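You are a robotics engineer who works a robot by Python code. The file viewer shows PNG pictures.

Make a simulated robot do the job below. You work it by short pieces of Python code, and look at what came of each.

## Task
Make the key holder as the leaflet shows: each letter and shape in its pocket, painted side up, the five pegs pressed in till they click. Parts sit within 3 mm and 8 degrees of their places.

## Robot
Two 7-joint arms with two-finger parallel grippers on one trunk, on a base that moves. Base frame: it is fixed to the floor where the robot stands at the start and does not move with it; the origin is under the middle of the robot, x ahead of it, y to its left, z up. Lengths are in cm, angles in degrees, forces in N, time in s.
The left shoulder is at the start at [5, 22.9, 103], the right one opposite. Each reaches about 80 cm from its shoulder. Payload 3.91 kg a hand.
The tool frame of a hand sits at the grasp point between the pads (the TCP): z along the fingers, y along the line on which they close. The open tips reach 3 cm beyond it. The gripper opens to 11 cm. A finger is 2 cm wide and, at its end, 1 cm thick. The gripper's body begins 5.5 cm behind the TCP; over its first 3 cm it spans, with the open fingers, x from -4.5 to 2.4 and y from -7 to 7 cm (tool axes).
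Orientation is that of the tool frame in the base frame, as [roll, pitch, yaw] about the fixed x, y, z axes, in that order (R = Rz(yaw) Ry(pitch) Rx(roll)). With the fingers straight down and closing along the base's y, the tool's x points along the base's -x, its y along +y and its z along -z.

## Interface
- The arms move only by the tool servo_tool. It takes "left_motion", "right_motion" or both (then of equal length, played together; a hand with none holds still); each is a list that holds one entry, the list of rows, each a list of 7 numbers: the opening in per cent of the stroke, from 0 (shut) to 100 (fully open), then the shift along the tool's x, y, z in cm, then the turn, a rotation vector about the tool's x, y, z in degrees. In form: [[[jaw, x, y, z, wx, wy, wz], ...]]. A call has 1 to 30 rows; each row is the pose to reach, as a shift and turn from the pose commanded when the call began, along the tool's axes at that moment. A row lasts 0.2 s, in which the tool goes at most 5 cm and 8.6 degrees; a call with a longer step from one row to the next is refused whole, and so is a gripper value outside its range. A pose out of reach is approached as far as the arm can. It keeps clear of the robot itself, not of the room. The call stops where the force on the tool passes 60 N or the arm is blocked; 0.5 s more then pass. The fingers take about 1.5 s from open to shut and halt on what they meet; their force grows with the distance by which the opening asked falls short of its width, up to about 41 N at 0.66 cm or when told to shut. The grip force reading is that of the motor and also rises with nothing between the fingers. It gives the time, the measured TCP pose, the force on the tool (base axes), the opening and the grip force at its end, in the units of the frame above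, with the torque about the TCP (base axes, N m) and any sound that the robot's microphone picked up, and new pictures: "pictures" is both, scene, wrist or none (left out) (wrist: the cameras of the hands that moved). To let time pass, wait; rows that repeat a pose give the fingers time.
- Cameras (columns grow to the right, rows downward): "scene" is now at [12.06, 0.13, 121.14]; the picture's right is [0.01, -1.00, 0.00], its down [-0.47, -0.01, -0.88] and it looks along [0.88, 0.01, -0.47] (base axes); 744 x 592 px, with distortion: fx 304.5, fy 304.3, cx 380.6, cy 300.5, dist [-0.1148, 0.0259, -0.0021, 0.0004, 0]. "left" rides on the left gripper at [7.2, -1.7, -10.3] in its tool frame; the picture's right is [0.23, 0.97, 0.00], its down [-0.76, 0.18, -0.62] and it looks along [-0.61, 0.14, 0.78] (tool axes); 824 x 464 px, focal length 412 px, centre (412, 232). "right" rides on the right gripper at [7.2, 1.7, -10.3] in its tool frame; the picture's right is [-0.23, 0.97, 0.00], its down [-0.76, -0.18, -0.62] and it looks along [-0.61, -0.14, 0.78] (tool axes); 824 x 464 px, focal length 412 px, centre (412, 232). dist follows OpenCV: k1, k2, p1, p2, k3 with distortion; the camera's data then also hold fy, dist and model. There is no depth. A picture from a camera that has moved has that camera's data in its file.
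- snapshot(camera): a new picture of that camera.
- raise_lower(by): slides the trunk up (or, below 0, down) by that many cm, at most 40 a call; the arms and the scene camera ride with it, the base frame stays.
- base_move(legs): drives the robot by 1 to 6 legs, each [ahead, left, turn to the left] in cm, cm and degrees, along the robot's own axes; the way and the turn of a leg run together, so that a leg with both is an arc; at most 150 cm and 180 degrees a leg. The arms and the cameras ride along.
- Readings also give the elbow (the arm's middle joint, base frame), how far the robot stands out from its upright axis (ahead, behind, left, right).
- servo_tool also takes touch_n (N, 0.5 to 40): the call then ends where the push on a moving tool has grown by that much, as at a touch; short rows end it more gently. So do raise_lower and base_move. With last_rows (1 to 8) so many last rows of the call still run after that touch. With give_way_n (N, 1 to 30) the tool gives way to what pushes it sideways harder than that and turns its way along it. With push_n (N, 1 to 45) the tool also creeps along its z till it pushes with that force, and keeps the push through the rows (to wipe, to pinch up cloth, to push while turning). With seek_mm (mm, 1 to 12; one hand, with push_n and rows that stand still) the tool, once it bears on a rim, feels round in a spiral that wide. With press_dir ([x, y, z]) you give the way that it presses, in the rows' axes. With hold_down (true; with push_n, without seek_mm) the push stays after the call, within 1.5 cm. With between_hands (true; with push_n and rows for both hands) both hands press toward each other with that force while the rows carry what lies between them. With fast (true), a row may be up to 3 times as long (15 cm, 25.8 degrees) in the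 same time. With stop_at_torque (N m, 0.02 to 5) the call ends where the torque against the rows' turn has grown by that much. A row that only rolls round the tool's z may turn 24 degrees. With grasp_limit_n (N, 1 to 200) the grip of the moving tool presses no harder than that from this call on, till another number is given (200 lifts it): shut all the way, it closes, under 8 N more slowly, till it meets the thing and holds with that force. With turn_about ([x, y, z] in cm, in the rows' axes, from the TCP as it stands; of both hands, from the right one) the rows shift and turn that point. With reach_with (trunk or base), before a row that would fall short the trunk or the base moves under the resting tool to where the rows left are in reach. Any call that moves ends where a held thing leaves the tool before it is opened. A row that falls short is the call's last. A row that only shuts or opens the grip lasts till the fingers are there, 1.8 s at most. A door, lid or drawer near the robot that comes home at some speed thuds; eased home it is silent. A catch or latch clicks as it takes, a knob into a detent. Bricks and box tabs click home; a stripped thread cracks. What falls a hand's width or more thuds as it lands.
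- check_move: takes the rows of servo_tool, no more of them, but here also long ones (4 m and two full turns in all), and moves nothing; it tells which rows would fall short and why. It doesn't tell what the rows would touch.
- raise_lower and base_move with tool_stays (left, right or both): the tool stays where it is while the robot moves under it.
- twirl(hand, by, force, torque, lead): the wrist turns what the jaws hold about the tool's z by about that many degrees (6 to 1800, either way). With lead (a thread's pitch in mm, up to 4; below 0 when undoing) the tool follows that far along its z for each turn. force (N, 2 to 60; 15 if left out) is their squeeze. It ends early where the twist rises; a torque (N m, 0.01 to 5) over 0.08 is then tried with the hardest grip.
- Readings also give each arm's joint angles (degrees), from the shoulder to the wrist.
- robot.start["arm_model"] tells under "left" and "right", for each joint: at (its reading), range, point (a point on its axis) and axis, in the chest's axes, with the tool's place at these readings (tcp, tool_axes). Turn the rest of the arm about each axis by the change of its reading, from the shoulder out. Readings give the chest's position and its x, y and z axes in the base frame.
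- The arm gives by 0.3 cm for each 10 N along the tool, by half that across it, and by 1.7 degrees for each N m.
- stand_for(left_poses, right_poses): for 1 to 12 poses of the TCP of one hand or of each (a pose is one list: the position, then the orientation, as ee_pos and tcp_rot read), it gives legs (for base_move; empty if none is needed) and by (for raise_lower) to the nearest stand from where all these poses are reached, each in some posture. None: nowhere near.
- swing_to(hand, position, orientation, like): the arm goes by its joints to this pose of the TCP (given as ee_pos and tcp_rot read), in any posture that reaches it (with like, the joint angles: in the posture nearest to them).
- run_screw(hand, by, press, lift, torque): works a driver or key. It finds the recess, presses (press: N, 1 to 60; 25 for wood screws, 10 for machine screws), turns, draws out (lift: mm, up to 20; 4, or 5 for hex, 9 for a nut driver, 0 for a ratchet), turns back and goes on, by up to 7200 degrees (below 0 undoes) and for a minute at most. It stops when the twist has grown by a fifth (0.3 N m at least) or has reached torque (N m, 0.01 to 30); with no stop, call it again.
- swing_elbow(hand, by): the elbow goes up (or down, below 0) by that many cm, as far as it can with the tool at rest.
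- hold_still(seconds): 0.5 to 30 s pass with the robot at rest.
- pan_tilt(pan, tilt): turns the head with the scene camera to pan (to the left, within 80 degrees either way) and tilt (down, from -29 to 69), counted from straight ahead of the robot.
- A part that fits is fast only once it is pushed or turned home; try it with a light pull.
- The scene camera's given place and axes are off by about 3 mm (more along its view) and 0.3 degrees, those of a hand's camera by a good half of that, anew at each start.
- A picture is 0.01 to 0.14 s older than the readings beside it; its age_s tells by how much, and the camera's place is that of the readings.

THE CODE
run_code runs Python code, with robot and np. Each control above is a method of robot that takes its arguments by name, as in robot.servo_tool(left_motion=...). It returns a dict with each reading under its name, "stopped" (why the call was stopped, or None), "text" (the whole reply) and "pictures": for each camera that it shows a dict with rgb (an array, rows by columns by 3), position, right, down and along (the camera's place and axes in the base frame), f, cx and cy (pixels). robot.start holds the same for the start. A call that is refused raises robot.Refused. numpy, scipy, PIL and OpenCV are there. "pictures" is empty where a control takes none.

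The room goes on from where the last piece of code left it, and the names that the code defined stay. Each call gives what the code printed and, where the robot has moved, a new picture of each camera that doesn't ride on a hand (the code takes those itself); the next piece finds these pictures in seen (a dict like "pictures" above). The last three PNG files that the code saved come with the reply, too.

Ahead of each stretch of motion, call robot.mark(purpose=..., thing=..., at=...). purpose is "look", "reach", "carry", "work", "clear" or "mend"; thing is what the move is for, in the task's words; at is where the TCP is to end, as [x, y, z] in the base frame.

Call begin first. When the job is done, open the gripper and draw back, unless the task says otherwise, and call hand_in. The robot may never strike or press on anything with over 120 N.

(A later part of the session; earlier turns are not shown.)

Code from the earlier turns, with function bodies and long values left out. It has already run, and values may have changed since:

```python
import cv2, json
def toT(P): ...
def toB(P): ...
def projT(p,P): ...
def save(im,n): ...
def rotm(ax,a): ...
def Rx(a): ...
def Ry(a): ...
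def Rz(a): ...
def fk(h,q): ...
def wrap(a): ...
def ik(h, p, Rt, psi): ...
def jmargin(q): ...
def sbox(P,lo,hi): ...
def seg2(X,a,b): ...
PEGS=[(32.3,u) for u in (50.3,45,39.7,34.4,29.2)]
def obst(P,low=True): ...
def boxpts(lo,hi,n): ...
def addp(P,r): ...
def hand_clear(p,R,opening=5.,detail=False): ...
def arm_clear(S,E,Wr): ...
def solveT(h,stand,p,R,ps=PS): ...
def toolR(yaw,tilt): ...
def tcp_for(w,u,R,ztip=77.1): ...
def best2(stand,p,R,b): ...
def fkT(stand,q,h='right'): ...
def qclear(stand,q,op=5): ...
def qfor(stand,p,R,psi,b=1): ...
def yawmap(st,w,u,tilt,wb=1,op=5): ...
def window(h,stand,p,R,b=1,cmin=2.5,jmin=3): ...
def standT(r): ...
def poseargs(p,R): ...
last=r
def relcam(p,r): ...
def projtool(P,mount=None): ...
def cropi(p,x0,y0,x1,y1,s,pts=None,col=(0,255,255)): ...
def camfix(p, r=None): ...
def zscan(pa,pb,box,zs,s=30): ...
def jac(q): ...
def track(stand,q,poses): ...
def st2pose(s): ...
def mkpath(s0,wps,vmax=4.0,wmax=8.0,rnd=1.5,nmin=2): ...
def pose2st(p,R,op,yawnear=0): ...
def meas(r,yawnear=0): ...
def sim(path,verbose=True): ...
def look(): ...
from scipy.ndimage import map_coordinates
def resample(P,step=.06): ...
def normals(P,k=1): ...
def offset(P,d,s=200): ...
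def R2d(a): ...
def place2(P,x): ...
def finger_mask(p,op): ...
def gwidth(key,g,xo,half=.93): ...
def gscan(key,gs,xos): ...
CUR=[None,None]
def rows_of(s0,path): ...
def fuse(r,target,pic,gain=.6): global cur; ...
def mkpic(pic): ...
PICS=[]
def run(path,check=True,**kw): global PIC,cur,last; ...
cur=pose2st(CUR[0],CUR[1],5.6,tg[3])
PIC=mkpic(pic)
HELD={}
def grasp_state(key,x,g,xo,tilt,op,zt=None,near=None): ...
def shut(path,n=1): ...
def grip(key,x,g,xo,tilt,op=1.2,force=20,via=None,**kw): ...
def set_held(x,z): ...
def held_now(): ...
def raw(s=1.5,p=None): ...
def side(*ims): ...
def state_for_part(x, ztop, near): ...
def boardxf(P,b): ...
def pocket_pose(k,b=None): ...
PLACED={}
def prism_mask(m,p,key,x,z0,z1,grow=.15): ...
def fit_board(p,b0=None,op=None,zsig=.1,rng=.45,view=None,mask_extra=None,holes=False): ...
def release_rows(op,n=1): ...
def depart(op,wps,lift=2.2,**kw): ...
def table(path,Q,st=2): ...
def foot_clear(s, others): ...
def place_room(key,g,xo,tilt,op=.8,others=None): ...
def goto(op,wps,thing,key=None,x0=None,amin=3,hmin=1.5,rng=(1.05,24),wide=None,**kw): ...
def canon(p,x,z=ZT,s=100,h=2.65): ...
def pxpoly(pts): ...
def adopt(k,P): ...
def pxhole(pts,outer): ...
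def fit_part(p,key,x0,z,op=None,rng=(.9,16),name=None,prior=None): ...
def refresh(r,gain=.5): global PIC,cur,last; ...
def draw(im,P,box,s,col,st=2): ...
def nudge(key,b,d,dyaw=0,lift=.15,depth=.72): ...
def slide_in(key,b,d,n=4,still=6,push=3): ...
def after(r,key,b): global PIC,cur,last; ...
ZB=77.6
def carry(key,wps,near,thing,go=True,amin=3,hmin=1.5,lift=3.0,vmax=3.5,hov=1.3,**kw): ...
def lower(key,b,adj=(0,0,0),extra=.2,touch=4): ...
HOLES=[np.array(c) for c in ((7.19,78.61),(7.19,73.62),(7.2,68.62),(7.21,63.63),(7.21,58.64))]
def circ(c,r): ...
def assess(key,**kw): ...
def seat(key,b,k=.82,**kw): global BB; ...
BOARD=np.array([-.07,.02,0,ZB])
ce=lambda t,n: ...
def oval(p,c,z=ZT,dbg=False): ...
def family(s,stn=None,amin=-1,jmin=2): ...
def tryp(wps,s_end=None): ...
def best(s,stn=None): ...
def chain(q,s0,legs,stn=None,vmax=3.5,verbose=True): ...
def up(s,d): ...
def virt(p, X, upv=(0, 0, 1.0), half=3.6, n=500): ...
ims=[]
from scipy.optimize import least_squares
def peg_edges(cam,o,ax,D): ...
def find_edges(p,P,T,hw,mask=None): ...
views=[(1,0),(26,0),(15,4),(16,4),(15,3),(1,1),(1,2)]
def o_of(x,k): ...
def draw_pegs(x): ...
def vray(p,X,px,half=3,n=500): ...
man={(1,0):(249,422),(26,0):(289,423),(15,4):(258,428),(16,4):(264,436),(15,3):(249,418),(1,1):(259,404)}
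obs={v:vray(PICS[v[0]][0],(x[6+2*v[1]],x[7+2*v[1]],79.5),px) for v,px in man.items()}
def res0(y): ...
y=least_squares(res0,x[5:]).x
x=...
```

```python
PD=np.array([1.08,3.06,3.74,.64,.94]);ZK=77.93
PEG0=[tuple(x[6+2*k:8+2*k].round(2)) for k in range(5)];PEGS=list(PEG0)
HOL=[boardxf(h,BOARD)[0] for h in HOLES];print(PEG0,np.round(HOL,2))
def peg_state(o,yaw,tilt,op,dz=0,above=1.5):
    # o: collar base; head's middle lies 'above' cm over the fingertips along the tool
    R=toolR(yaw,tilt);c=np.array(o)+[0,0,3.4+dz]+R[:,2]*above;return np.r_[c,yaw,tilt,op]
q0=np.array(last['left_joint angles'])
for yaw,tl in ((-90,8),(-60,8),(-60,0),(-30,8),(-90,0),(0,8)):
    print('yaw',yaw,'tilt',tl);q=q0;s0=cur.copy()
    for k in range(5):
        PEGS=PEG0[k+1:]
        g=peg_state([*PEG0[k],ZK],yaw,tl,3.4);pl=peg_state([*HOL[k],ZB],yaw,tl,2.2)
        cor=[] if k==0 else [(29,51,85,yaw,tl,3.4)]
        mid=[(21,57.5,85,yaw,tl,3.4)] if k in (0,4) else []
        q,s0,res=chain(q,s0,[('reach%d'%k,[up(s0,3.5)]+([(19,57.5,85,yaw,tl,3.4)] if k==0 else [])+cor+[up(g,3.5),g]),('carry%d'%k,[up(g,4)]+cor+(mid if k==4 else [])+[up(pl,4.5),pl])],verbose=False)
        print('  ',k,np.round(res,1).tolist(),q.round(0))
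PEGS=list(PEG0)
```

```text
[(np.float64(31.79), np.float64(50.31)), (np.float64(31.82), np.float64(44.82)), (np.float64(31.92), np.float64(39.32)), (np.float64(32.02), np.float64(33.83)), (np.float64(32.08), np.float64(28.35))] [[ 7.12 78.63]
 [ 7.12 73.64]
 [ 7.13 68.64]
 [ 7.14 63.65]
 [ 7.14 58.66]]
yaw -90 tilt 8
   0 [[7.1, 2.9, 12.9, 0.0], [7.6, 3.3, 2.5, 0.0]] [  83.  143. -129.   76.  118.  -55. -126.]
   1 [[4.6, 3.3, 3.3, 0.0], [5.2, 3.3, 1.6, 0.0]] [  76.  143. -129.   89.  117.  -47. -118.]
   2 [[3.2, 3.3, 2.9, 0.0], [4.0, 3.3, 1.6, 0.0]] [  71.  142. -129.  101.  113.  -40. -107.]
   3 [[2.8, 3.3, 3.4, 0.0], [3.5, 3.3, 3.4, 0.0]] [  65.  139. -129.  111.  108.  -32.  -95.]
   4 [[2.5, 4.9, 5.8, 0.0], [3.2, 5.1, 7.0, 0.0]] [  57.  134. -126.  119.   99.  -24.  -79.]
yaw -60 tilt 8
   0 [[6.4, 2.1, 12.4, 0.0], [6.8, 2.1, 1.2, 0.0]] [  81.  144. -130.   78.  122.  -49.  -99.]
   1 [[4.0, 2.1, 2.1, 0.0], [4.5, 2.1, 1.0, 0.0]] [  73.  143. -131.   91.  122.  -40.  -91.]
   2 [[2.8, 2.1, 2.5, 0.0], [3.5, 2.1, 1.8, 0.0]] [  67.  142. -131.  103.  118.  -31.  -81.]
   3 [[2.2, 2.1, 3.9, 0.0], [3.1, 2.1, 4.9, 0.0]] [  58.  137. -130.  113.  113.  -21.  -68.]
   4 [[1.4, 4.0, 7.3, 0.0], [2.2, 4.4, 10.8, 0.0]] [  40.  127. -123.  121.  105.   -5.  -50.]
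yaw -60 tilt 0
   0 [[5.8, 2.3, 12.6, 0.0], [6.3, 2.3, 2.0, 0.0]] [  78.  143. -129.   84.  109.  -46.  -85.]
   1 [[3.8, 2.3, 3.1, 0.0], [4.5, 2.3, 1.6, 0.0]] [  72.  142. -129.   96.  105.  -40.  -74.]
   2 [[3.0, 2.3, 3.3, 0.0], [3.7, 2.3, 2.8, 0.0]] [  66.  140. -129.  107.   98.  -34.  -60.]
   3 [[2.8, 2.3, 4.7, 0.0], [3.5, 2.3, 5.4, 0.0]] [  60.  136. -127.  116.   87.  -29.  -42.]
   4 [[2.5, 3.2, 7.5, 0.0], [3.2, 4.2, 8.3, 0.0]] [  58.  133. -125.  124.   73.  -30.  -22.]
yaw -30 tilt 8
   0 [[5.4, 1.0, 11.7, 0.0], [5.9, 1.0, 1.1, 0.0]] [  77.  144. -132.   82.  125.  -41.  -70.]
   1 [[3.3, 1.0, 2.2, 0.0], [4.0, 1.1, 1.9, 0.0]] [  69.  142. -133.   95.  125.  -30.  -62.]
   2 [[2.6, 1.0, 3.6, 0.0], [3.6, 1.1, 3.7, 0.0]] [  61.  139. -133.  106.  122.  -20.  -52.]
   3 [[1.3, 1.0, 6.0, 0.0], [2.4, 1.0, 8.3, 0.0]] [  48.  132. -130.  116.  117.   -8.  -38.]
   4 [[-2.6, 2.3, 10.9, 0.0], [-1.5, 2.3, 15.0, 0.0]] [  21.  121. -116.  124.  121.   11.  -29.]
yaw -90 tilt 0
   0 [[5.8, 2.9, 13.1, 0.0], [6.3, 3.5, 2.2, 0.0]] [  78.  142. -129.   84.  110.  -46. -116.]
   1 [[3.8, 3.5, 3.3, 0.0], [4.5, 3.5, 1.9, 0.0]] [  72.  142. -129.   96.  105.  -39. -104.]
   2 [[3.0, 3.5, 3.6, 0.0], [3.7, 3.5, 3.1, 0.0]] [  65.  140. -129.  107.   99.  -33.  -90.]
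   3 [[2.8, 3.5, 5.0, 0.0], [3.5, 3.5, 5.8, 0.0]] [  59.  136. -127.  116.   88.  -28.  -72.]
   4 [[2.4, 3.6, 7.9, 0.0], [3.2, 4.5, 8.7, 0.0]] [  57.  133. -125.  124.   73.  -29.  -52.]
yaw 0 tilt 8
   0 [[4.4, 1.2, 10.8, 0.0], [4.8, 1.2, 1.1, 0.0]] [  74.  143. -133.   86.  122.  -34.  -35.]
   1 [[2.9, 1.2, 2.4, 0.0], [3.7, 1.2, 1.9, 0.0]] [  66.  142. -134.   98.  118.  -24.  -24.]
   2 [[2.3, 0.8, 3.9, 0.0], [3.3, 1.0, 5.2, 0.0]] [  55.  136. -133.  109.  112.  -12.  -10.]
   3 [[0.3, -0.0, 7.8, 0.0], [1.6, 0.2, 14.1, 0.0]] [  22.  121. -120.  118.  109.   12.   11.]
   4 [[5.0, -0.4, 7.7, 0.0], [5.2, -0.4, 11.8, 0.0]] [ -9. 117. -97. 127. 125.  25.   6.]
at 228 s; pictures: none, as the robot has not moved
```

```python
print('start at',toT([0,0,0]).round(1),'right tcp',toT(last['right_ee_pos']).round(1),'right elbow',toT(last['right_elbow']).round(1),[l for l in last['text'].split('\n') if l.startswith('stands')],last['robot x, y, heading'])
stn0=standT(last)
for yaw,tl in ((-90,8),(-90,0),(-70,5)):
  for du in (12,18,24):
    print('yaw',yaw,'tilt',tl,'du',du);q=q0;s0=cur.copy();stn=stn0
    for k in range(5):
        PEGS=PEG0[k+1:]
        g=peg_state([*PEG0[k],ZK],yaw,tl,3.4);pl=peg_state([*HOL[k],ZB],yaw,tl,2.2)
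        cor=[] if k==0 else [(29,51,85,yaw,tl,3.4)]
        mid=[(21,57.5,85,yaw,tl,3.4)] if k in (0,4) else []
        q,s0,res=chain(q,s0,[('reach%d'%k,[up(s0,3.5)]+([(19,57.5,85,yaw,tl,3.4)] if k==0 else [])+cor+[up(g,3.5),g]),('lift',[up(g,4)])],stn=stn,verbose=False)
        qp=q.copy()
        if k==0: stn=(stn0[0],stn0[1]+du,stn0[2],stn0[3]);s0=s0+[0,du,0,0,0,0]
        q,s0,res2=chain(q,s0,[('carry%d'%k,cor+(mid if k==4 else [])+[up(pl,4.5),pl])],stn=stn,verbose=False)
        print('  ',k,np.round([res[0],res2[0]],1).tolist(),qp.round(0),q.round(0))
PEGS=list(PEG0)
```

```text
start at [ -4.8 -45.2   0. ] right tcp [-13.5 -14.6 118.8] right elbow [-43.2 -16.8 141.4] ['stands out: [43.0, 29.5, 54.7, 45.9]'] [33.87, 64.78, -91.6]
yaw -90 tilt 8 du 12
   0 [[7.1, 2.9, 12.9, 0.0], [12.7, 7.3, 1.9, 0.0]] [ 64. 106. -96.  90. 107. -56. -69.] [  69.  142. -129.  105.  110.  -38. -102.]
   1 [[6.4, 3.3, 3.5, 0.0], [7.8, 4.9, 4.3, 0.0]] [ 56.  89. -79.  98.  91. -61. -38.] [  63.  138. -128.  114.  104.  -30.  -89.]
   2 [[4.5, 3.3, 6.6, 0.0], [6.2, 4.9, 9.0, 0.0]] [ 58.  81. -77.  96.  87. -65. -31.] [  54.  132. -125.  123.   92.  -22.  -69.]
   3 [[3.0, 3.3, 10.9, 0.0], [4.9, 4.9, 10.5, 0.0]] [ 60.  72. -76.  93.  84. -69. -26.] [  51.  127. -121.  130.   71.  -22.  -42.]
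   4 [[1.7, 4.9, 11.4, 0.0], [3.8, 4.9, 4.9, 0.0]] [ 62.  63. -75.  88.  81. -72. -22.] [  53.  122. -119.  135.   56.  -28.  -21.]
yaw -90 tilt 8 du 18
   0 [[7.1, 2.9, 12.9, 0.0], [12.8, 7.5, 3.3, 0.0]] [ 64. 106. -96.  90. 107. -56. -69.] [  66.  139. -128.  116.   99.  -32.  -84.]
   1 [[7.1, 3.3, 5.3, 0.0], [8.2, 4.9, 7.7, 0.0]] [ 65.  81. -84.  96.  88. -65. -30.] [  59.  134. -126.  124.   86.  -26.  -64.]
   2 [[5.2, 3.3, 9.9, 0.0], [6.7, 4.9, 9.0, 0.0]] [ 67.  72. -84.  93.  86. -67. -25.] [  58.  129. -124.  131.   69.  -27.  -41.]
   3 [[3.8, 3.3, 9.6, 0.0], [5.5, 4.9, 3.6, 0.0]] [ 69.  63. -84.  87.  84. -69. -21.] [  59.  122. -121.  136.   56.  -32.  -21.]
   4 [[2.5, 4.9, 5.0, 0.0], [4.6, 4.9, 1.3, 0.6]] [ 71.  54. -84.  80.  83. -71. -20.] [  58.  113. -118.  140.   47.  -38.   -4.]
yaw -90 tilt 8 du 24
   0 [[7.1, 2.9, 12.9, 0.0], [13.0, 7.6, 8.1, 0.0]] [ 64. 106. -96.  90. 107. -56. -69.] [  60.  133. -126.  126.   82.  -27.  -60.]
   1 [[7.6, 3.3, 10.3, 0.0], [8.6, 4.9, 7.3, 0.0]] [ 69.  71. -87.  93.  86. -67. -24.] [  60.  128. -124.  132.   66.  -29.  -38.]
   2 [[5.7, 3.3, 8.0, 0.0], [7.1, 4.9, 2.7, 0.0]] [ 72.  62. -87.  87.  85. -68. -21.] [  61.  121. -122.  137.   54.  -34.  -19.]
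   3 [[4.1, 3.3, 3.5, 0.0], [5.9, 4.9, 1.7, 1.0]] [ 73.  53. -88.  79.  85. -70. -19.] [  59.  112. -118.  141.   47.  -40.   -2.]
   4 [[2.4, 4.9, 1.0, 0.0], [4.7, 4.9, 1.0, 1.3]] [ 75.  43. -88.  69.  85. -71. -19.] [  57.  101. -112.  142.   44.  -47.   11.]
yaw -90 tilt 0 du 12
   0 [[5.8, 2.9, 13.1, 0.0], [12.6, 7.5, 3.6, 0.0]] [ 60. 104. -91.  92.  97. -59. -59.] [  64.  139. -128.  111.   94.  -32.  -83.]
   1 [[5.4, 3.5, 5.2, 0.0], [6.9, 4.9, 6.4, 0.0]] [ 62.  85. -82.  97.  85. -70. -32.] [  59.  135. -126.  119.   81.  -29.  -64.]
   2 [[3.9, 3.5, 8.4, 0.0], [5.6, 4.3, 10.0, 0.0]] [ 64.  77. -82.  95.  83. -74. -27.] [  58.  132. -124.  127.   67.  -31.  -44.]
   3 [[2.8, 3.5, 11.8, 0.0], [4.8, 3.7, 6.7, 0.0]] [ 67.  68. -82.  91.  81. -76. -22.] [  58.  127. -122.  133.   56.  -36.  -27.]
   4 [[2.0, 3.6, 7.8, 0.0], [4.0, 4.4, 1.8, 0.0]] [ 68.  59. -82.  84.  80. -79. -20.] [  57.  119. -119.  138.   49.  -42.  -12.]
yaw -90 tilt 0 du 18
   0 [[5.8, 2.9, 13.1, 0.0], [12.7, 7.6, 7.0, 0.0]] [ 60. 104. -91.  92.  97. -59. -59.] [  59.  135. -126.  121.   78.  -29.  -60.]
   1 [[6.1, 3.5, 8.6, 0.0], [7.3, 4.9, 10.3, 0.0]] [ 66.  76. -84.  95.  83. -73. -26.] [  59.  131. -124.  128.   65.  -32.  -41.]
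   2 [[4.5, 3.5, 11.6, 0.0], [6.1, 4.3, 5.6, 0.0]] [ 69.  68. -85.  90.  82. -76. -22.] [  59.  126. -122.  134.   55.  -38.  -25.]
   3 [[3.2, 3.5, 6.2, 0.0], [5.2, 3.7, 1.8, 0.4]] [ 71.  59. -85.  84.  81. -78. -19.] [  58.  118. -119.  139.   48.  -43.   -9.]
   4 [[2.1, 3.6, 2.5, 0.0], [4.3, 4.4, 1.0, 1.5]] [ 72.  49. -85.  75.  81. -79. -18.] [  56.  108. -113.  142.   46.  -50.    3.]
yaw -90 tilt 0 du 24
   0 [[5.8, 2.9, 13.1, 0.0], [12.9, 7.8, 10.7, 0.0]] [ 60. 104. -91.  92.  97. -59. -59.] [  59.  130. -124.  130.   63.  -33.  -38.]
   1 [[6.6, 3.5, 9.7, 0.0], [7.6, 4.9, 4.3, 0.0]] [ 70.  67. -86.  90.  82. -76. -21.] [  59.  125. -122.  135.   53.  -39.  -22.]
   2 [[4.9, 3.5, 4.8, 0.0], [6.5, 4.3, 1.3, 0.4]] [ 72.  58. -87.  84.  82. -77. -19.] [  58.  116. -118.  140.   48.  -45.   -7.]
   3 [[3.3, 3.5, 1.3, 0.0], [5.4, 3.7, 1.3, 1.4]] [ 74.  48. -87.  75.  82. -78. -18.] [  56.  106. -112.  142.   46.  -52.    5.]
   4 [[1.5, 3.6, 2.1, 0.8], [4.1, 4.4, 1.8, 1.6]] [ 75.  38. -87.  63.  82. -79. -19.] [  55.   95. -106.  142.   47.  -59.   14.]
yaw -70 tilt 5 du 12
   0 [[6.4, 2.7, 12.6, 0.0], [13.2, 6.7, 1.9, 0.0]] [ 62. 106. -94.  92. 102. -55. -44.] [  67.  141. -129.  108.  105.  -32.  -76.]
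   1 [[5.6, 2.7, 3.6, 0.0], [7.0, 4.5, 5.3, 0.0]] [ 56.  88. -78.  99.  86. -64. -14.] [  58.  136. -128.  117.   95.  -24.  -59.]
   2 [[3.9, 2.7, 7.5, 0.0], [5.6, 4.4, 10.3, 0.0]] [ 58.  80. -76.  97.  83. -68.  -8.] [  53.  131. -124.  125.   76.  -21.  -32.]
   3 [[2.6, 2.7, 12.0, 0.0], [4.5, 3.6, 8.1, 0.0]] [ 60.  71. -75.  94.  80. -72.  -3.] [  54.  128. -122.  132.   58.  -26.  -10.]
   4 [[1.4, 3.9, 9.0, 0.0], [3.5, 4.6, 2.6, 0.0]] [ 63.  62. -75.  88.  78. -75.   0.] [  55.  121. -120.  137.   47.  -33.    7.]
yaw -70 tilt 5 du 18
   0 [[6.4, 2.7, 12.6, 0.0], [13.4, 6.9, 4.2, 0.0]] [ 62. 106. -94.  92. 102. -55. -44.] [  62.  138. -128.  119.   89.  -27.  -54.]
   1 [[6.3, 2.7, 6.0, 0.0], [7.4, 4.5, 8.3, 0.0]] [ 66.  79. -85.  97.  84. -67.  -7.] [  59.  133. -126.  127.   73.  -26.  -31.]
   2 [[4.6, 2.7, 10.4, 0.0], [6.1, 4.4, 6.7, 0.0]] [ 68.  71. -85.  93.  82. -70.  -2.] [  60.  129. -125.  133.   58.  -31.  -12.]
   3 [[3.4, 2.7, 7.2, 0.0], [5.2, 3.6, 1.5, 0.0]] [ 70.  62. -85.  88.  81. -72.   1.] [  60.  121. -123.  138.   48.  -37.    6.]
   4 [[2.3, 3.9, 2.9, 0.0], [4.4, 4.6, 1.8, 1.5]] [ 72.  52. -85.  80.  81. -74.   3.] [  59.  112. -118.  142.   42.  -44.   21.]
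yaw -70 tilt 5 du 24
   0 [[6.4, 2.7, 12.6, 0.0], [13.5, 7.0, 8.9, 0.0]] [ 62. 106. -94.  92. 102. -55. -44.] [  60.  133. -126.  128.   69.  -28.  -27.]
   1 [[6.8, 2.7, 10.8, 0.0], [7.8, 4.5, 5.0, 0.0]] [ 71.  70. -88.  93.  82. -69.  -1.] [  62.  128. -125.  134.   56.  -33.   -9.]
   2 [[5.1, 2.7, 5.7, 0.0], [6.5, 4.4, 1.4, 0.3]] [ 73.  61. -89.  87.  82. -71.   2.] [  62.  120. -123.  139.   47.  -39.    8.]
   3 [[3.6, 2.7, 1.6, 0.0], [5.6, 3.6, 1.9, 2.0]] [ 75.  52. -89.  79.  82. -72.   3.] [  60.  110. -119.  142.   42.  -46.   23.]
   4 [[2.1, 3.9, 1.9, 1.0], [4.6, 4.6, 1.4, 1.9]] [ 76.  41. -89.  69.  83. -73.   3.] [  58.   98. -112.  143.   42.  -53.   34.]
at 228 s; pictures: none, as the robot has not moved
```

```python
def turn_state(s,stn,th):
    s=np.array(s,float);c=np.array(stn[:2]);s[:2]=c+R2d(th)@(s[:2]-c);s[3]+=th;return s
for yaw,tl in ((-90,8),(-90,0),(-100,5)):
  for th in (12,18,25):
    print('yaw',yaw,'tilt',tl,'turn',th);q=q0;s0=cur.copy();stn=stn0
    for k in range(5):
        PEGS=PEG0[k+1:]
        g=peg_state([*PEG0[k],ZK],yaw,tl,3.4);pl=peg_state([*HOL[k],ZB],yaw,tl,2.2)
        cor=[] if k==0 else [(29,51,85,yaw,tl,3.4)]
        mid=[(21,57.5,85,yaw,tl,3.4)] if k in (0,4) else []
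        q,s0,res=chain(q,s0,[('reach%d'%k,[up(s0,3.5)]+([(19,57.5,85,yaw,tl,3.4)] if k==0 else [])+cor+[up(g,3.5),g]),('lift',[up(g,4)])],stn=stn,verbose=False)
        qp=q.copy()
        if k==0: stn=(stn0[0],stn0[1],stn0[2]+th,stn0[3]);s0=turn_state(s0,stn0,th)
        q,s0,res2=chain(q,s0,[('carry%d'%k,cor+(mid if k==4 else [])+[up(pl,4.5),pl])],stn=stn,verbose=False)
        print('  ',k,np.round([res[0],res2[0]],1).tolist(),qp.round(0),q.round(0))
PEGS=list(PEG0)
```

```text
yaw -90 tilt 8 turn 12
   0 [[7.1, 2.9, 12.9, 0.0], [16.2, 13.1, 16.7, 0.0]] [ 64. 106. -96.  90. 107. -56. -69.] [  77.  127. -124.   83.  117.  -51. -118.]
   1 [[4.1, 3.3, 17.6, 0.0], [6.1, 4.9, 15.3, 0.0]] [ 66.  83. -86.  88.  95. -65. -55.] [  72.  128. -122.   95.  113.  -45. -107.]
   2 [[1.9, 3.3, 16.9, 0.0], [4.2, 4.9, 15.5, 0.0]] [ 67.  77. -86.  89.  91. -67. -47.] [  67.  127. -120.  105.  106.  -40.  -95.]
   3 [[0.9, 3.3, 17.3, 0.0], [3.1, 4.9, 17.0, 0.0]] [ 69.  70. -85.  89.  88. -68. -40.] [  62.  125. -117.  114.   98.  -36.  -81.]
   4 [[0.5, 4.9, 19.3, 0.0], [2.7, 4.9, 19.4, 0.0]] [ 70.  62. -85.  86.  86. -70. -34.] [  58.  122. -114.  121.   87.  -34.  -64.]
yaw -90 tilt 8 turn 18
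   0 [[7.1, 2.9, 12.9, 0.0], [21.1, 17.2, 24.2, 0.0]] [ 64. 106. -96.  90. 107. -56. -69.] [  73.  119. -120.   84.  117.  -50. -114.]
   1 [[3.7, 3.3, 25.1, 0.0], [5.8, 4.9, 22.8, 0.0]] [ 69.  73. -87.  84.  93. -68. -55.] [  68.  120. -117.   96.  111.  -45. -102.]
   2 [[1.3, 3.3, 24.4, 0.0], [3.7, 4.9, 23.1, 0.0]] [ 70.  67. -86.  84.  90. -69. -47.] [  64.  120. -114.  106.  103.  -42.  -90.]
   3 [[0.1, 3.3, 24.9, 0.0], [2.5, 4.9, 24.5, 0.0]] [ 72.  60. -87.  83.  88. -70. -41.] [  61.  118. -111.  114.   94.  -39.  -75.]
   4 [[-0.3, 4.9, 27.0, 0.0], [2.1, 4.9, 19.7, 0.0]] [ 73.  52. -87.  80.  86. -71. -36.] [  59.  114. -108.  121.   84.  -39.  -60.]
yaw -90 tilt 8 turn 25
   0 [[7.1, 2.9, 12.9, 0.0], [21.1, 22.4, 33.0, 0.0]] [ 64. 106. -96.  90. 107. -56. -69.] [  67.  110. -112.   85.  115.  -50. -109.]
   1 [[3.3, 3.3, 34.0, 0.0], [5.5, 4.9, 31.8, 0.0]] [ 73.  61. -88.  77.  91. -71. -56.] [  65.  111. -109.   96.  107.  -48.  -97.]
   2 [[0.6, 3.3, 33.5, 0.0], [3.2, 4.9, 32.3, 0.0]] [ 74.  55. -88.  77.  89. -71. -49.] [  63.  111. -107.  105.   99.  -46.  -84.]
   3 [[-0.8, 3.3, 34.2, 0.0], [1.9, 4.9, 27.6, 0.0]] [ 74.  48. -88.  75.  88. -72. -44.] [  62.  109. -105.  113.   91.  -45.  -71.]
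   4 [[-0.9, 4.9, 28.8, 0.0], [1.7, 4.9, 21.3, 0.0]] [ 75.  40. -89.  71.  87. -72. -40.] [  61.  105. -103.  120.   82.  -46.  -57.]
yaw -90 tilt 0 turn 12
   0 [[5.8, 2.9, 13.1, 0.0], [13.9, 11.7, 16.7, 0.0]] [ 60. 104. -91.  92.  97. -59. -59.] [  70.  127. -122.   90.  108.  -43. -106.]
   1 [[2.8, 3.5, 17.7, 0.0], [4.9, 4.9, 16.2, 0.0]] [ 63.  80. -81.  89.  86. -72. -48.] [  64.  126. -119.  101.  101.  -38.  -93.]
   2 [[1.1, 3.5, 17.8, 0.0], [3.4, 4.3, 17.1, 0.0]] [ 65.  74. -81.  90.  83. -75. -41.] [  58.  125. -116.  110.   92.  -35.  -77.]
   3 [[0.3, 3.5, 18.8, 0.0], [2.7, 3.7, 19.0, 0.0]] [ 66.  66. -81.  88.  81. -77. -35.] [  55.  123. -113.  118.   81.  -35.  -61.]
   4 [[-0.0, 3.6, 21.2, 0.0], [2.2, 4.4, 15.2, 0.0]] [ 68.  58. -81.  84.  79. -79. -31.] [  54.  119. -110.  125.   70.  -38.  -45.]
yaw -90 tilt 0 turn 18
   0 [[5.8, 2.9, 13.1, 0.0], [18.8, 16.1, 24.0, 0.0]] [ 60. 104. -91.  92.  97. -59. -59.] [  65.  119. -116.   91.  106.  -43. -101.]
   1 [[2.3, 3.5, 24.9, 0.0], [4.5, 4.9, 23.3, 0.0]] [ 66.  70. -82.  84.  83. -76. -49.] [  60.  119. -112.  102.   98.  -40.  -87.]
   2 [[0.2, 3.5, 24.9, 0.0], [2.7, 4.3, 24.2, 0.0]] [ 68.  64. -82.  84.  81. -78. -42.] [  57.  118. -109.  111.   88.  -39.  -73.]
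   3 [[-0.6, 3.5, 26.0, 0.0], [1.9, 3.7, 22.2, 0.0]] [ 69.  56. -82.  82.  80. -79. -37.] [  55.  116. -106.  118.   79.  -41.  -58.]
   4 [[-0.9, 3.6, 23.2, 0.0], [1.5, 4.4, 15.9, 0.0]] [ 71.  48. -82.  78.  79. -81. -33.] [  54.  112. -104.  125.   70.  -44.  -44.]
yaw -90 tilt 0 turn 25
   0 [[5.8, 2.9, 13.1, 0.0], [21.4, 21.3, 32.5, 0.0]] [ 60. 104. -91.  92.  97. -59. -59.] [  60.  111. -107.   92.  102.  -46.  -96.]
   1 [[1.6, 3.5, 33.5, 0.0], [3.9, 4.9, 32.0, 0.0]] [ 70.  58. -82.  78.  82. -78. -51.] [  58.  111. -104.  102.   94.  -45.  -82.]
   2 [[-0.7, 3.5, 33.8, 0.0], [2.1, 4.3, 30.6, 0.0]] [ 71.  51. -83.  77.  80. -80. -45.] [  57.  110. -102.  110.   85.  -46.  -69.]
   3 [[-1.5, 3.5, 31.0, 0.0], [1.2, 3.7, 23.5, 0.0]] [ 72.  44. -83.  74.  79. -81. -40.] [ 56. 107. -99. 117.  78. -48. -56.]
   4 [[-1.5, 3.6, 24.8, 0.0], [1.0, 4.4, 17.9, 0.0]] [ 73.  36. -83.  69.  78. -82. -37.] [ 55. 102. -98. 123.  71. -51. -44.]
yaw -100 tilt 5 turn 12
   0 [[6.7, 2.9, 13.1, 0.0], [15.4, 13.3, 17.1, 0.0]] [ 62. 105. -94.  90. 104. -58. -76.] [  74.  127. -123.   85.  114.  -48. -123.]
   1 [[3.7, 3.0, 18.1, 0.0], [5.8, 4.6, 16.0, 0.0]] [ 65.  82. -84.  88.  92. -69. -63.] [  69.  127. -121.   97.  109.  -43. -112.]
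   2 [[1.7, 3.0, 17.6, 0.0], [4.0, 4.6, 16.5, 0.0]] [ 66.  76. -84.  89.  89. -71. -55.] [  63.  126. -118.  107.  102.  -39.  -99.]
   3 [[0.6, 3.0, 18.3, 0.0], [3.0, 4.7, 18.1, 0.0]] [ 68.  68. -83.  88.  86. -72. -49.] [  59.  124. -115.  115.   92.  -36.  -84.]
   4 [[0.4, 4.6, 20.4, 0.0], [2.6, 4.7, 18.1, 0.0]] [ 69.  60. -83.  85.  84. -74. -43.] [  56.  120. -112.  123.   81.  -36.  -67.]
yaw -100 tilt 5 turn 18
   0 [[6.7, 2.9, 13.1, 0.0], [20.3, 17.6, 24.5, 0.0]] [ 62. 105. -94.  90. 104. -58. -76.] [  69.  119. -118.   87.  113.  -48. -119.]
   1 [[3.3, 3.0, 25.4, 0.0], [5.4, 4.6, 23.4, 0.0]] [ 68.  72. -84.  83.  90. -72. -63.] [  65.  119. -115.   98.  106.  -44. -107.]
   2 [[1.1, 3.0, 25.0, 0.0], [3.4, 4.6, 23.9, 0.0]] [ 69.  65. -84.  83.  87. -73. -56.] [  61.  119. -112.  107.   98.  -41.  -94.]
   3 [[-0.2, 3.0, 25.7, 0.0], [2.3, 4.7, 25.3, 0.0]] [ 71.  58. -85.  82.  85. -75. -50.] [  59.  117. -109.  115.   89.  -40.  -79.]
   4 [[-0.4, 4.6, 26.3, 0.0], [2.0, 4.7, 18.6, 0.0]] [ 72.  50. -85.  78.  84. -76. -46.] [  57.  113. -106.  122.   80.  -42.  -64.]
yaw -100 tilt 5 turn 25
   0 [[6.7, 2.9, 13.1, 0.0], [21.2, 22.8, 33.2, 0.0]] [ 62. 105. -94.  90. 104. -58. -76.] [  64.  110. -110.   87.  110.  -49. -114.]
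   1 [[2.7, 3.0, 34.2, 0.0], [4.9, 4.6, 32.3, 0.0]] [ 71.  60. -85.  76.  88. -75. -64.] [  62.  111. -107.   98.  102.  -47. -102.]
   2 [[0.2, 3.0, 34.0, 0.0], [2.8, 4.6, 33.0, 0.0]] [ 72.  53. -86.  76.  86. -75. -58.] [  60.  110. -104.  107.   94.  -46.  -89.]
   3 [[-1.1, 3.0, 34.3, 0.0], [1.7, 4.7, 26.4, 0.0]] [ 73.  46. -86.  74.  85. -76. -53.] [  59.  108. -103.  114.   86.  -47.  -75.]
   4 [[-1.1, 4.6, 27.7, 0.0], [1.5, 4.7, 20.4, 0.0]] [ 74.  38. -87.  69.  84. -77. -49.] [  59.  104. -101.  121.   79.  -49.  -62.]
at 228 s; pictures: none, as the robot has not moved
```

```python
print(last['text'])
print(robot.start['text'][:1500] if 'text' in robot.start else robot.start.keys())
for yaw,tl in ((-90,8),(-90,0)):
  for th,dz in ((0,5),(8,4),(12,4),(12,7),(18,7)):
    print('yaw',yaw,'tilt',tl,'turn',th,'raise',dz);q=q0;s0=cur.copy();stn=stn0
    for k in range(5):
        PEGS=PEG0[k+1:]
        g=peg_state([*PEG0[k],ZK],yaw,tl,3.4);pl=peg_state([*HOL[k],ZB],yaw,tl,2.2)
        cor=[] if k==0 else [(29,51,85,yaw,tl,3.4)]
        mid=[(21,57.5,85,yaw,tl,3.4)] if k in (0,4) else []
        q,s0,res=chain(q,s0,[('reach%d'%k,[up(s0,3.5)]+([(19,57.5,85,yaw,tl,3.4)] if k==0 else [])+cor+[up(g,3.5),g])]+([('lift',[up(g,4)])] if k else []),stn=stn,verbose=False)
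        qp=q.copy()
        if k==0: stn=(stn0[0],stn0[1],stn0[2]+th,stn0[3]+dz);s0=up(turn_state(s0,stn0,th),dz)
        q,s0,res2=chain(q,s0,[('carry%d'%k,cor+(mid if k==4 else [])+[up(pl,4.5),pl])],stn=stn,verbose=False)
        print('  ',k,np.round([res[0],res2[0]],1).tolist(),qp.round(0),q.round(0))
PEGS=list(PEG0)
```

```text
stopped in row 8 (left hand): the force on the tool changed by as much as was asked; the commanded pose now lies on the row's line, as far along as the tool got
clock: 0.0
left_ee_pos: [37.58, 17.89, 96.23]
left_tcp_rot: [-180.0, 0.0, -180.0]
left_ft_force: [-0.7, -0.1, 0.3]
left_torque: [0.02, 0.01, 0.0]
left_grip_width: 11.01
left_grasp_force: 0.1
left_joint angles: [85.7, 44.5, -60.1, 117.3, -79.9, 115.2, -105.8]
left_elbow: [28.25, 43.45, 102.24]
right_ee_pos: [38.25, -16.35, 103.76]
right_tcp_rot: [-179.9, 0.0, 179.9]
right_ft_force: [-0.1, 0.3, 0.6]
right_torque: [0.01, -0.01, -0.01]
right_grip_width: 11.01
right_grasp_force: 0.1
right_joint angles: [-27.9, 146.2, 49.7, 107.7, -43.0, 81.1, -128.6]
right_elbow: [18.54, -39.02, 126.24]
trunk travel left (down, up): [-25.0, 25.3]
robot x, y, heading: [-0.14, 0.13, -0.1]
stands out: [43.1, 29.5, 50.3, 46.0]
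chest position: [0.03, -0.03, 102.99]
chest axes: [[1.0, 0.0, 0.0], [0.0, 1.0, 0.0], [0.0, 0.0, 1.0]]
head pan, tilt: [0.8, 27.8]
yaw -90 tilt 8 turn 0 raise 5
   0 [[7.1, 2.9, 12.9, 0.0], [9.5, 4.9, 7.1, 0.0]] [  63.  102. -102.   86.  110.  -49.  -71.] [  88.  137. -140.   69.  124.  -49. -131.]
   1 [[5.3, 3.3, 9.2, 0.0], [7.2, 4.9, 7.5, 0.0]] [ 60.  97. -98.  89. 104. -48. -60.] [  82.  137. -139.   83.  121.  -41. -121.]
   2 [[4.4, 3.3, 8.9, 0.0], [6.3, 4.9, 7.6, 0.0]] [ 60.  92. -94.  92.  97. -50. -50.] [  76.  135. -139.   95.  117.  -32. -110.]
   3 [[4.3, 3.3, 10.6, 0.0], [6.1, 4.9, 8.2, 0.0]] [ 61.  86. -92.  93.  92. -53. -41.] [  68.  130. -139.  104.  112.  -23.  -97.]
   4 [[4.3, 4.9, 11.7, 0.0], [6.0, 4.9, 13.1, 0.0]] [ 62.  79. -89.  92.  88. -56. -33.] [  54.  121. -134.  113.  102.  -11.  -77.]
yaw -90 tilt 8 turn 8 raise 4
   0 [[7.1, 2.9, 12.9, 0.0], [13.3, 10.6, 10.8, 0.0]] [  63.  102. -102.   86.  110.  -49.  -71.] [  82.  127. -136.   76.  124.  -46. -125.]
   1 [[4.6, 3.3, 14.3, 0.0], [6.7, 4.9, 13.3, 0.0]] [ 63.  86. -92.  87.  98. -56. -57.] [  75.  127. -134.   88.  120.  -39. -114.]
   2 [[3.1, 3.3, 16.8, 0.0], [5.3, 4.9, 15.8, 0.0]] [ 63.  81. -90.  89.  93. -58. -48.] [  68.  125. -131.   99.  114.  -31. -102.]
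   3 [[2.7, 3.3, 19.3, 0.0], [4.9, 4.9, 19.9, 0.0]] [ 64.  74. -89.  88.  89. -60. -40.] [  60.  121. -127.  108.  105.  -24.  -86.]
   4 [[2.6, 4.9, 22.4, 0.0], [4.8, 4.9, 23.9, 0.0]] [ 66.  67. -88.  86.  86. -63. -34.] [  51.  116. -121.  116.   87.  -19.  -62.]
yaw -90 tilt 8 turn 12 raise 4
   0 [[7.1, 2.9, 12.9, 0.0], [16.2, 13.1, 12.7, 0.0]] [  63.  102. -102.   86.  110.  -49.  -71.] [  79.  121. -134.   78.  124.  -44. -122.]
   1 [[4.4, 3.3, 16.7, 0.0], [6.5, 4.9, 16.5, 0.0]] [ 65.  80. -91.  84.  96. -59. -56.] [  72.  121. -131.   90.  119.  -38. -111.]
   2 [[2.6, 3.3, 20.3, 0.0], [4.9, 4.9, 20.3, 0.0]] [ 66.  74. -90.  86.  91. -60. -48.] [  65.  120. -127.  100.  112.  -31.  -98.]
   3 [[2.1, 3.3, 23.7, 0.0], [4.4, 4.9, 24.5, 0.0]] [ 67.  68. -90.  85.  88. -62. -41.] [  58.  117. -122.  109.  101.  -26.  -81.]
   4 [[2.1, 4.9, 26.5, 0.0], [4.4, 4.9, 23.6, 0.0]] [ 69.  60. -90.  83.  86. -64. -35.] [  53.  113. -117.  116.   84.  -24.  -59.]
yaw -90 tilt 8 turn 12 raise 7
   0 [[7.1, 2.9, 12.9, 0.0], [17.2, 12.8, 3.4, 0.0]] [  63.  102. -102.   86.  110.  -49.  -71.] [  85.  118. -144.   73.  129.  -41. -126.]
   1 [[4.7, 3.3, 8.2, 0.0], [6.9, 4.9, 8.2, 0.0]] [ 67.  77. -99.  81.  98. -54. -58.] [  77.  117. -139.   86.  123.  -34. -114.]
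   2 [[3.4, 3.3, 12.9, 0.0], [5.6, 4.9, 12.9, 0.0]] [ 67.  72. -97.  82.  93. -55. -49.] [  68.  115. -134.   96.  116.  -26. -101.]
   3 [[3.3, 3.3, 17.2, 0.0], [5.4, 4.9, 19.6, 0.0]] [ 69.  65. -97.  82.  90. -57. -42.] [  59.  111. -127.  105.  103.  -20.  -81.]
   4 [[3.3, 4.9, 22.9, 0.0], [5.3, 4.9, 25.2, 0.0]] [ 70.  58. -97.  79.  89. -58. -36.] [  53.  107. -122.  112.   81.  -19.  -54.]
yaw -90 tilt 8 turn 18 raise 7
   0 [[7.1, 2.9, 12.9, 0.0], [21.8, 17.2, 8.0, 0.0]] [  63.  102. -102.   86.  110.  -49.  -71.] [  78.  108. -139.   75.  132.  -38. -124.]
   1 [[4.3, 3.3, 14.0, 0.0], [6.6, 4.9, 15.2, 0.0]] [ 69.  68. -99.  76.  96. -57. -58.] [  70.  108. -132.   87.  122.  -33. -110.]
   2 [[2.7, 3.3, 19.9, 0.0], [5.2, 4.9, 21.1, 0.0]] [ 71.  62. -99.  77.  93. -57. -50.] [  64.  107. -126.   97.  110.  -28.  -94.]
   3 [[2.6, 3.3, 24.6, 0.0], [5.0, 4.9, 26.0, 0.0]] [ 72.  55. -99.  76.  91. -58. -44.] [  59.  105. -121.  105.   95.  -26.  -74.]
   4 [[2.7, 4.9, 28.5, 0.0], [5.0, 4.9, 27.6, 0.0]] [  73.   48. -100.   73.   91.  -59.  -39.] [  58.  102. -118.  112.   78.  -27.  -53.]
yaw -90 tilt 0 turn 0 raise 5
   0 [[5.8, 2.9, 13.1, 0.0], [8.3, 5.0, 6.4, 0.0]] [ 58. 100. -96.  89.  98. -53. -60.] [  82.  136. -141.   78.  116.  -38. -119.]
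   1 [[4.7, 3.5, 9.1, 0.0], [6.6, 4.9, 6.5, 0.0]] [ 56.  95. -92.  91.  92. -54. -49.] [  74.  133. -141.   90.  112.  -30. -107.]
   2 [[4.3, 3.5, 9.6, 0.0], [6.2, 4.3, 7.6, 0.0]] [ 56.  89. -88.  93.  88. -58. -41.] [  65.  128. -139.  101.  105.  -20.  -91.]
   3 [[4.3, 3.5, 11.0, 0.0], [6.2, 3.7, 13.3, 0.0]] [ 57.  82. -85.  93.  84. -62. -34.] [  51.  120. -134.  110.   84.  -11.  -59.]
   4 [[4.1, 3.6, 16.7, 0.0], [6.1, 4.4, 14.3, 0.0]] [ 58.  75. -83.  91.  81. -66. -28.] [  56.  120. -133.  118.   58.  -19.  -33.]
yaw -90 tilt 0 turn 8 raise 4
   0 [[5.8, 2.9, 13.1, 0.0], [11.2, 9.4, 12.2, 0.0]] [ 58. 100. -96.  89.  98. -53. -60.] [  74.  125. -135.   84.  115.  -36. -112.]
   1 [[3.7, 3.5, 15.8, 0.0], [5.9, 4.9, 15.7, 0.0]] [ 59.  84. -86.  88.  87. -63. -48.] [  65.  123. -131.   95.  109.  -29.  -98.]
   2 [[2.7, 3.5, 19.2, 0.0], [5.0, 4.3, 21.0, 0.0]] [ 60.  78. -84.  89.  84. -66. -41.] [  55.  120. -126.  105.   97.  -22.  -80.]
   3 [[2.5, 3.5, 22.7, 0.0], [4.7, 3.7, 23.5, 0.0]] [ 62.  71. -84.  88.  81. -70. -35.] [  49.  117. -121.  113.   78.  -21.  -55.]
   4 [[2.2, 3.6, 25.1, 0.0], [4.5, 4.4, 19.5, 0.0]] [ 64.  63. -83.  85.  79. -72. -30.] [  50.  115. -119.  120.   62.  -27.  -35.]
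yaw -90 tilt 0 turn 12 raise 4
   0 [[5.8, 2.9, 13.1, 0.0], [14.0, 11.7, 15.9, 0.0]] [ 58. 100. -96.  89.  98. -53. -60.] [  70.  120. -131.   85.  115.  -35. -109.]
   1 [[3.3, 3.5, 19.8, 0.0], [5.6, 4.9, 21.1, 0.0]] [ 61.  78. -86.  86.  85. -66. -48.] [  61.  118. -126.   96.  106.  -29.  -94.]
   2 [[2.1, 3.5, 24.5, 0.0], [4.4, 4.3, 25.0, 0.0]] [ 63.  71. -85.  86.  82. -69. -42.] [  53.  116. -120.  106.   93.  -25.  -75.]
   3 [[1.8, 3.5, 26.3, 0.0], [4.1, 3.7, 26.1, 0.0]] [ 64.  64. -85.  84.  80. -71. -36.] [  50.  114. -116.  114.   76.  -26.  -53.]
   4 [[1.7, 3.6, 26.8, 0.0], [4.0, 4.4, 19.5, 0.0]] [ 66.  56. -85.  81.  79. -74. -31.] [  50.  111. -114.  120.   63.  -31.  -36.]
yaw -90 tilt 0 turn 12 raise 7
   0 [[5.8, 2.9, 13.1, 0.0], [15.1, 11.4, 7.2, 0.0]] [ 58. 100. -96.  89.  98. -53. -60.] [  75.  115. -140.   81.  120.  -30. -112.]
   1 [[3.7, 3.5, 12.1, 0.0], [6.0, 4.9, 14.4, 0.0]] [ 62.  75. -92.  82.  86. -61. -49.] [  63.  113. -133.   92.  111.  -23.  -96.]
   2 [[3.0, 3.5, 18.6, 0.0], [5.3, 4.3, 23.1, 0.0]] [ 63.  69. -90.  83.  83. -64. -42.] [  51.  110. -124.  102.   94.  -19.  -73.]
   3 [[2.9, 3.5, 25.7, 0.0], [5.2, 3.7, 27.2, 0.0]] [ 65.  62. -90.  81.  81. -66. -36.] [  49.  108. -120.  109.   72.  -22.  -47.]
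   4 [[2.9, 3.6, 29.8, 0.0], [5.2, 4.4, 23.2, 0.0]] [ 67.  54. -91.  77.  80. -68. -32.] [  51.  105. -118.  116.   58.  -28.  -30.]
yaw -90 tilt 0 turn 18 raise 7
   0 [[5.8, 2.9, 13.1, 0.0], [19.7, 16.1, 17.0, 0.0]] [ 58. 100. -96.  89.  98. -53. -60.] [  65.  107. -130.   83.  119.  -29. -107.]
   1 [[3.2, 3.5, 21.5, 0.0], [5.6, 4.9, 25.1, 0.0]] [ 65.  65. -92.  77.  85. -64. -50.] [  56.  106. -122.   93.  104.  -26.  -88.]
   2 [[2.2, 3.5, 28.1, 0.0], [4.7, 4.3, 30.4, 0.0]] [ 67.  59. -92.  77.  83. -66. -44.] [  52.  105. -117.  102.   87.  -26.  -67.]
   3 [[2.2, 3.5, 32.5, 0.0], [4.7, 3.7, 29.8, 0.0]] [ 68.  52. -92.  75.  82. -68. -39.] [  52.  103. -114.  109.   72.  -30.  -49.]
   4 [[2.2, 3.6, 30.8, 0.0], [4.7, 4.4, 23.9, 0.0]] [ 69.  44. -93.  70.  81. -69. -35.] [  52.  100. -113.  115.   61.  -35.  -34.]
at 228 s; pictures: none, as the robot has not moved
```

```python
for yaw,tl,dz in ((-90,8,4),(-90,8,5),(-100,8,4.5),(-90,5,4.5)):
    print('yaw',yaw,'tilt',tl,'raise',dz);q=q0;s0=up(cur,dz);stn=(stn0[0],stn0[1],stn0[2],stn0[3]+dz)
    for k in range(5):
        PEGS=PEG0[k+1:]
        g=peg_state([*PEG0[k],ZK],yaw,tl,3.4);pl=peg_state([*HOL[k],ZB],yaw,tl,2.2)
        cor=[] if k==0 else [(29,51,85,yaw,tl,3.4)]
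        mid=[(21,57.5,85,yaw,tl,3.4)] if k in (0,4) else []
        q,s0,res=chain(q,s0,[('reach%d'%k,([up(s0,3.5)] if k else [(12,57,83.5,yaw,tl,3.4),(22,57,84,yaw,tl,3.4)])+cor+[up(g,3.5),g]),('lift',[up(g,4)])],stn=stn,verbose=False)
        qp=q.copy()
        q,s0,res2=chain(q,s0,[('carry%d'%k,cor+(mid if k==4 else [])+[up(pl,4.5),pl])],stn=stn,verbose=False)
        print('  ',k,np.round([res[0],res2[0]],1).tolist(),qp.round(0),q.round(0))
PEGS=list(PEG0)
```

```text
yaw -90 tilt 8 raise 4
   0 [[7.4, 3.3, 17.4, 0.0], [9.0, 4.5, 5.3, 0.0]] [  71.  102. -108.   86.  107.  -51.  -71.] [  89.  140. -135.   71.  118.  -52. -128.]
   1 [[5.1, 3.3, 6.3, 0.0], [7.0, 4.9, 4.1, 0.0]] [  68.   98. -103.   90.  102.  -51.  -59.] [  84.  141. -135.   84.  114.  -45. -118.]
   2 [[4.2, 3.3, 5.3, 0.0], [6.0, 4.9, 4.8, 0.0]] [  68.   93. -100.   93.   97.  -52.  -49.] [  78.  140. -136.   96.  110.  -38. -107.]
   3 [[4.3, 3.3, 6.4, 0.0], [5.8, 4.9, 7.4, 0.0]] [ 69.  87. -99.  94.  92. -54. -40.] [  73.  136. -136.  106.  103.  -30.  -93.]
   4 [[4.4, 4.9, 9.5, 0.0], [5.7, 4.9, 11.9, 0.0]] [ 70.  80. -98.  93.  90. -56. -33.] [  66.  130. -135.  114.   92.  -22.  -74.]
yaw -90 tilt 8 raise 5
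   0 [[7.5, 3.3, 18.4, 0.0], [9.1, 4.5, 6.0, 0.0]] [  72.  101. -111.   85.  108.  -49.  -71.] [  91.  139. -137.   69.  118.  -52. -129.]
   1 [[5.3, 3.3, 6.9, 0.0], [7.1, 4.9, 4.9, 0.0]] [  69.   97. -106.   89.  102.  -49.  -60.] [  85.  140. -137.   83.  114.  -44. -118.]
   2 [[4.5, 3.3, 6.0, 0.0], [6.3, 4.9, 5.8, 0.0]] [  70.   92. -104.   92.   97.  -51.  -50.] [  80.  139. -138.   95.  110.  -37. -107.]
   3 [[4.6, 3.3, 7.3, 0.0], [6.0, 4.9, 8.7, 0.0]] [  71.   86. -102.   93.   93.  -52.  -41.] [  74.  135. -138.  104.  103.  -29.  -93.]
   4 [[4.8, 4.9, 10.8, 0.0], [5.9, 4.9, 9.6, 0.0]] [  72.   79. -101.   92.   90.  -54.  -33.] [  67.  128. -137.  113.   91.  -21.  -73.]
yaw -100 tilt 8 raise 4.5
   0 [[7.6, 2.9, 18.6, 0.0], [9.2, 4.1, 7.0, 0.0]] [  71.  101. -109.   84.  109.  -52.  -82.] [  90.  138. -137.   69.  119.  -52. -138.]
   1 [[5.4, 2.9, 7.9, 0.0], [7.3, 4.5, 5.8, 0.0]] [  68.   97. -104.   89.  103.  -52.  -71.] [  84.  139. -137.   83.  115.  -45. -127.]
   2 [[4.5, 2.9, 7.0, 0.0], [6.3, 4.6, 6.6, 0.0]] [  69.   92. -102.   91.   98.  -53.  -61.] [  78.  138. -137.   95.  111.  -38. -116.]
   3 [[4.7, 2.9, 8.2, 0.0], [6.2, 4.7, 9.2, 0.0]] [  70.   86. -100.   92.   94.  -55.  -52.] [  73.  134. -137.  105.  104.  -31. -103.]
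   4 [[4.8, 4.8, 11.3, 0.0], [6.1, 4.7, 11.4, 0.0]] [ 71.  79. -99.  91.  92. -56. -45.] [  66.  128. -136.  113.   93.  -23.  -84.]
yaw -90 tilt 5 raise 4.5
   0 [[7.0, 3.4, 18.2, 0.0], [8.5, 4.6, 5.5, 0.0]] [  70.  101. -107.   87.  103.  -51.  -66.] [  88.  140. -136.   73.  115.  -48. -124.]
   1 [[4.9, 3.3, 6.4, 0.0], [6.8, 4.9, 5.0, 0.0]] [  67.   97. -103.   91.   98.  -52.  -55.] [  82.  140. -137.   86.  111.  -41. -113.]
   2 [[4.3, 3.3, 6.2, 0.0], [6.1, 4.9, 6.5, 0.0]] [  68.   92. -100.   93.   93.  -54.  -46.] [  76.  138. -137.   98.  105.  -34. -101.]
   3 [[4.5, 3.3, 8.2, 0.0], [5.9, 4.4, 9.8, 0.0]] [ 69.  85. -99.  93.  90. -56. -38.] [  70.  133. -137.  107.   97.  -26.  -84.]
   4 [[4.6, 4.4, 12.1, 0.0], [5.9, 4.9, 11.5, 0.0]] [ 70.  78. -98.  92.  87. -59. -31.] [  65.  127. -135.  116.   80.  -22.  -61.]
at 228 s; pictures: none, as the robot has not moved
```

```python
print([round(hand_clear(*st2pose(up(cur,d)),5.0),1) for d in (0,2,4,5)])
robot.mark(purpose='clear',thing='star',at=[float(v) for v in toB(CUR[0]+[0,0,5])])
s_=cur.copy();s_[5]=5.0
run(np.array([s_]));PLACED['SR']=1;HELD.clear()
r=robot.raise_lower(by=5);print(r['stopped'],[l for l in r['text'].split('\n') if l.startswith('trunk')])
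cur=up(cur,5);refresh(r)
YAW,TL=-95,8
g=peg_state([*PEG0[0],ZK],YAW,TL,3.6);hv=up(g,3.5);hv[:2]-=R2d(YAW)@[.45,0]
path=mkpath(cur,[(12,57,83.6,YAW,TL,4.6),(23,57,84.2,YAW,TL,4.0),up(hv,.5)+[-1.5,1.5,0,0,0,0],hv],vmax=3.5);ac,hc,e,Q=sim(path);table(path,Q)
save(cv2.resize(PIC['rgb'][:340,60:764],None,fx=1.5,fy=1.5,interpolation=cv2.INTER_CUBIC),'a.png')
```

```text
[np.float64(3.0), np.float64(2.9), np.float64(2.8), np.float64(2.8)]
t 229.1 at [  7.63  53.23  78.05 -93.79   8.1 ] d [ 0.    0.03  0.1  -0.03  0.43] open 5.01 grip 0.1 F [ 0.7 -1.  -0.1] q [62, 129, -128, 125, 78, -27, -57] elb [ -3.7  66.2 125.8] ["left joints allow a turn about the tool's z of: [290.0, -240.0]"]
None ['trunk travel left (down, up): [-45.2, 5.1]']
[  7.62  53.23  83.01 -93.78   8.1    5.  ] [  62  129 -128  125   78  -27  -57] [ -3.7  66.3 130.7] None
rows 10 arm clear 9.0@9 hand clear 1.0@9 pegs err 0.01 jm 18 q [  71.  100. -111.   83.  110.  -49.  -78.] elbow [  9.6  61.2 123.6]
0 [  8.7  54.2  83.2 -94.1   8.1   4.9] [  61.  129. -125.  122.   84.  -27.  -63.] elb [ -3.  66. 131.] arm 13.0 hand 3.9 leaf
2 [ 14.1  57.   83.7 -95.    8.    4.5] [  64.  127. -121.  111.  100.  -34.  -79.] elb [ -2.  66. 130.] arm 12.5 hand 7.0 leaf
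4 [ 20.6  57.   84.1 -95.    8.    4.1] [  67.  120. -116.  101.  106.  -42.  -82.] elb [  1.  66. 128.] arm 11.1 hand 7.6 leaf
6 [ 26.5  54.6  84.  -95.    8.    3.8] [  69.  111. -113.   92.  108.  -46.  -81.] elb [  5.  64. 126.] arm 9.7 hand 2.6 pegs
8 [ 31.   51.3  83.6 -95.    8.    3.6] [  71.  102. -111.   85.  110.  -49.  -78.] elb [  9.  62. 124.] arm 9.2 hand 1.1 pegs
9 [ 31.8  50.6  83.3 -95.    8.    3.6] [  71.  100. -111.   83.  110.  -49.  -78.] elb [ 10.  61. 124.] arm 9.0 hand 1.0 pegs
at 230 s; pictures: scene, a.png
```

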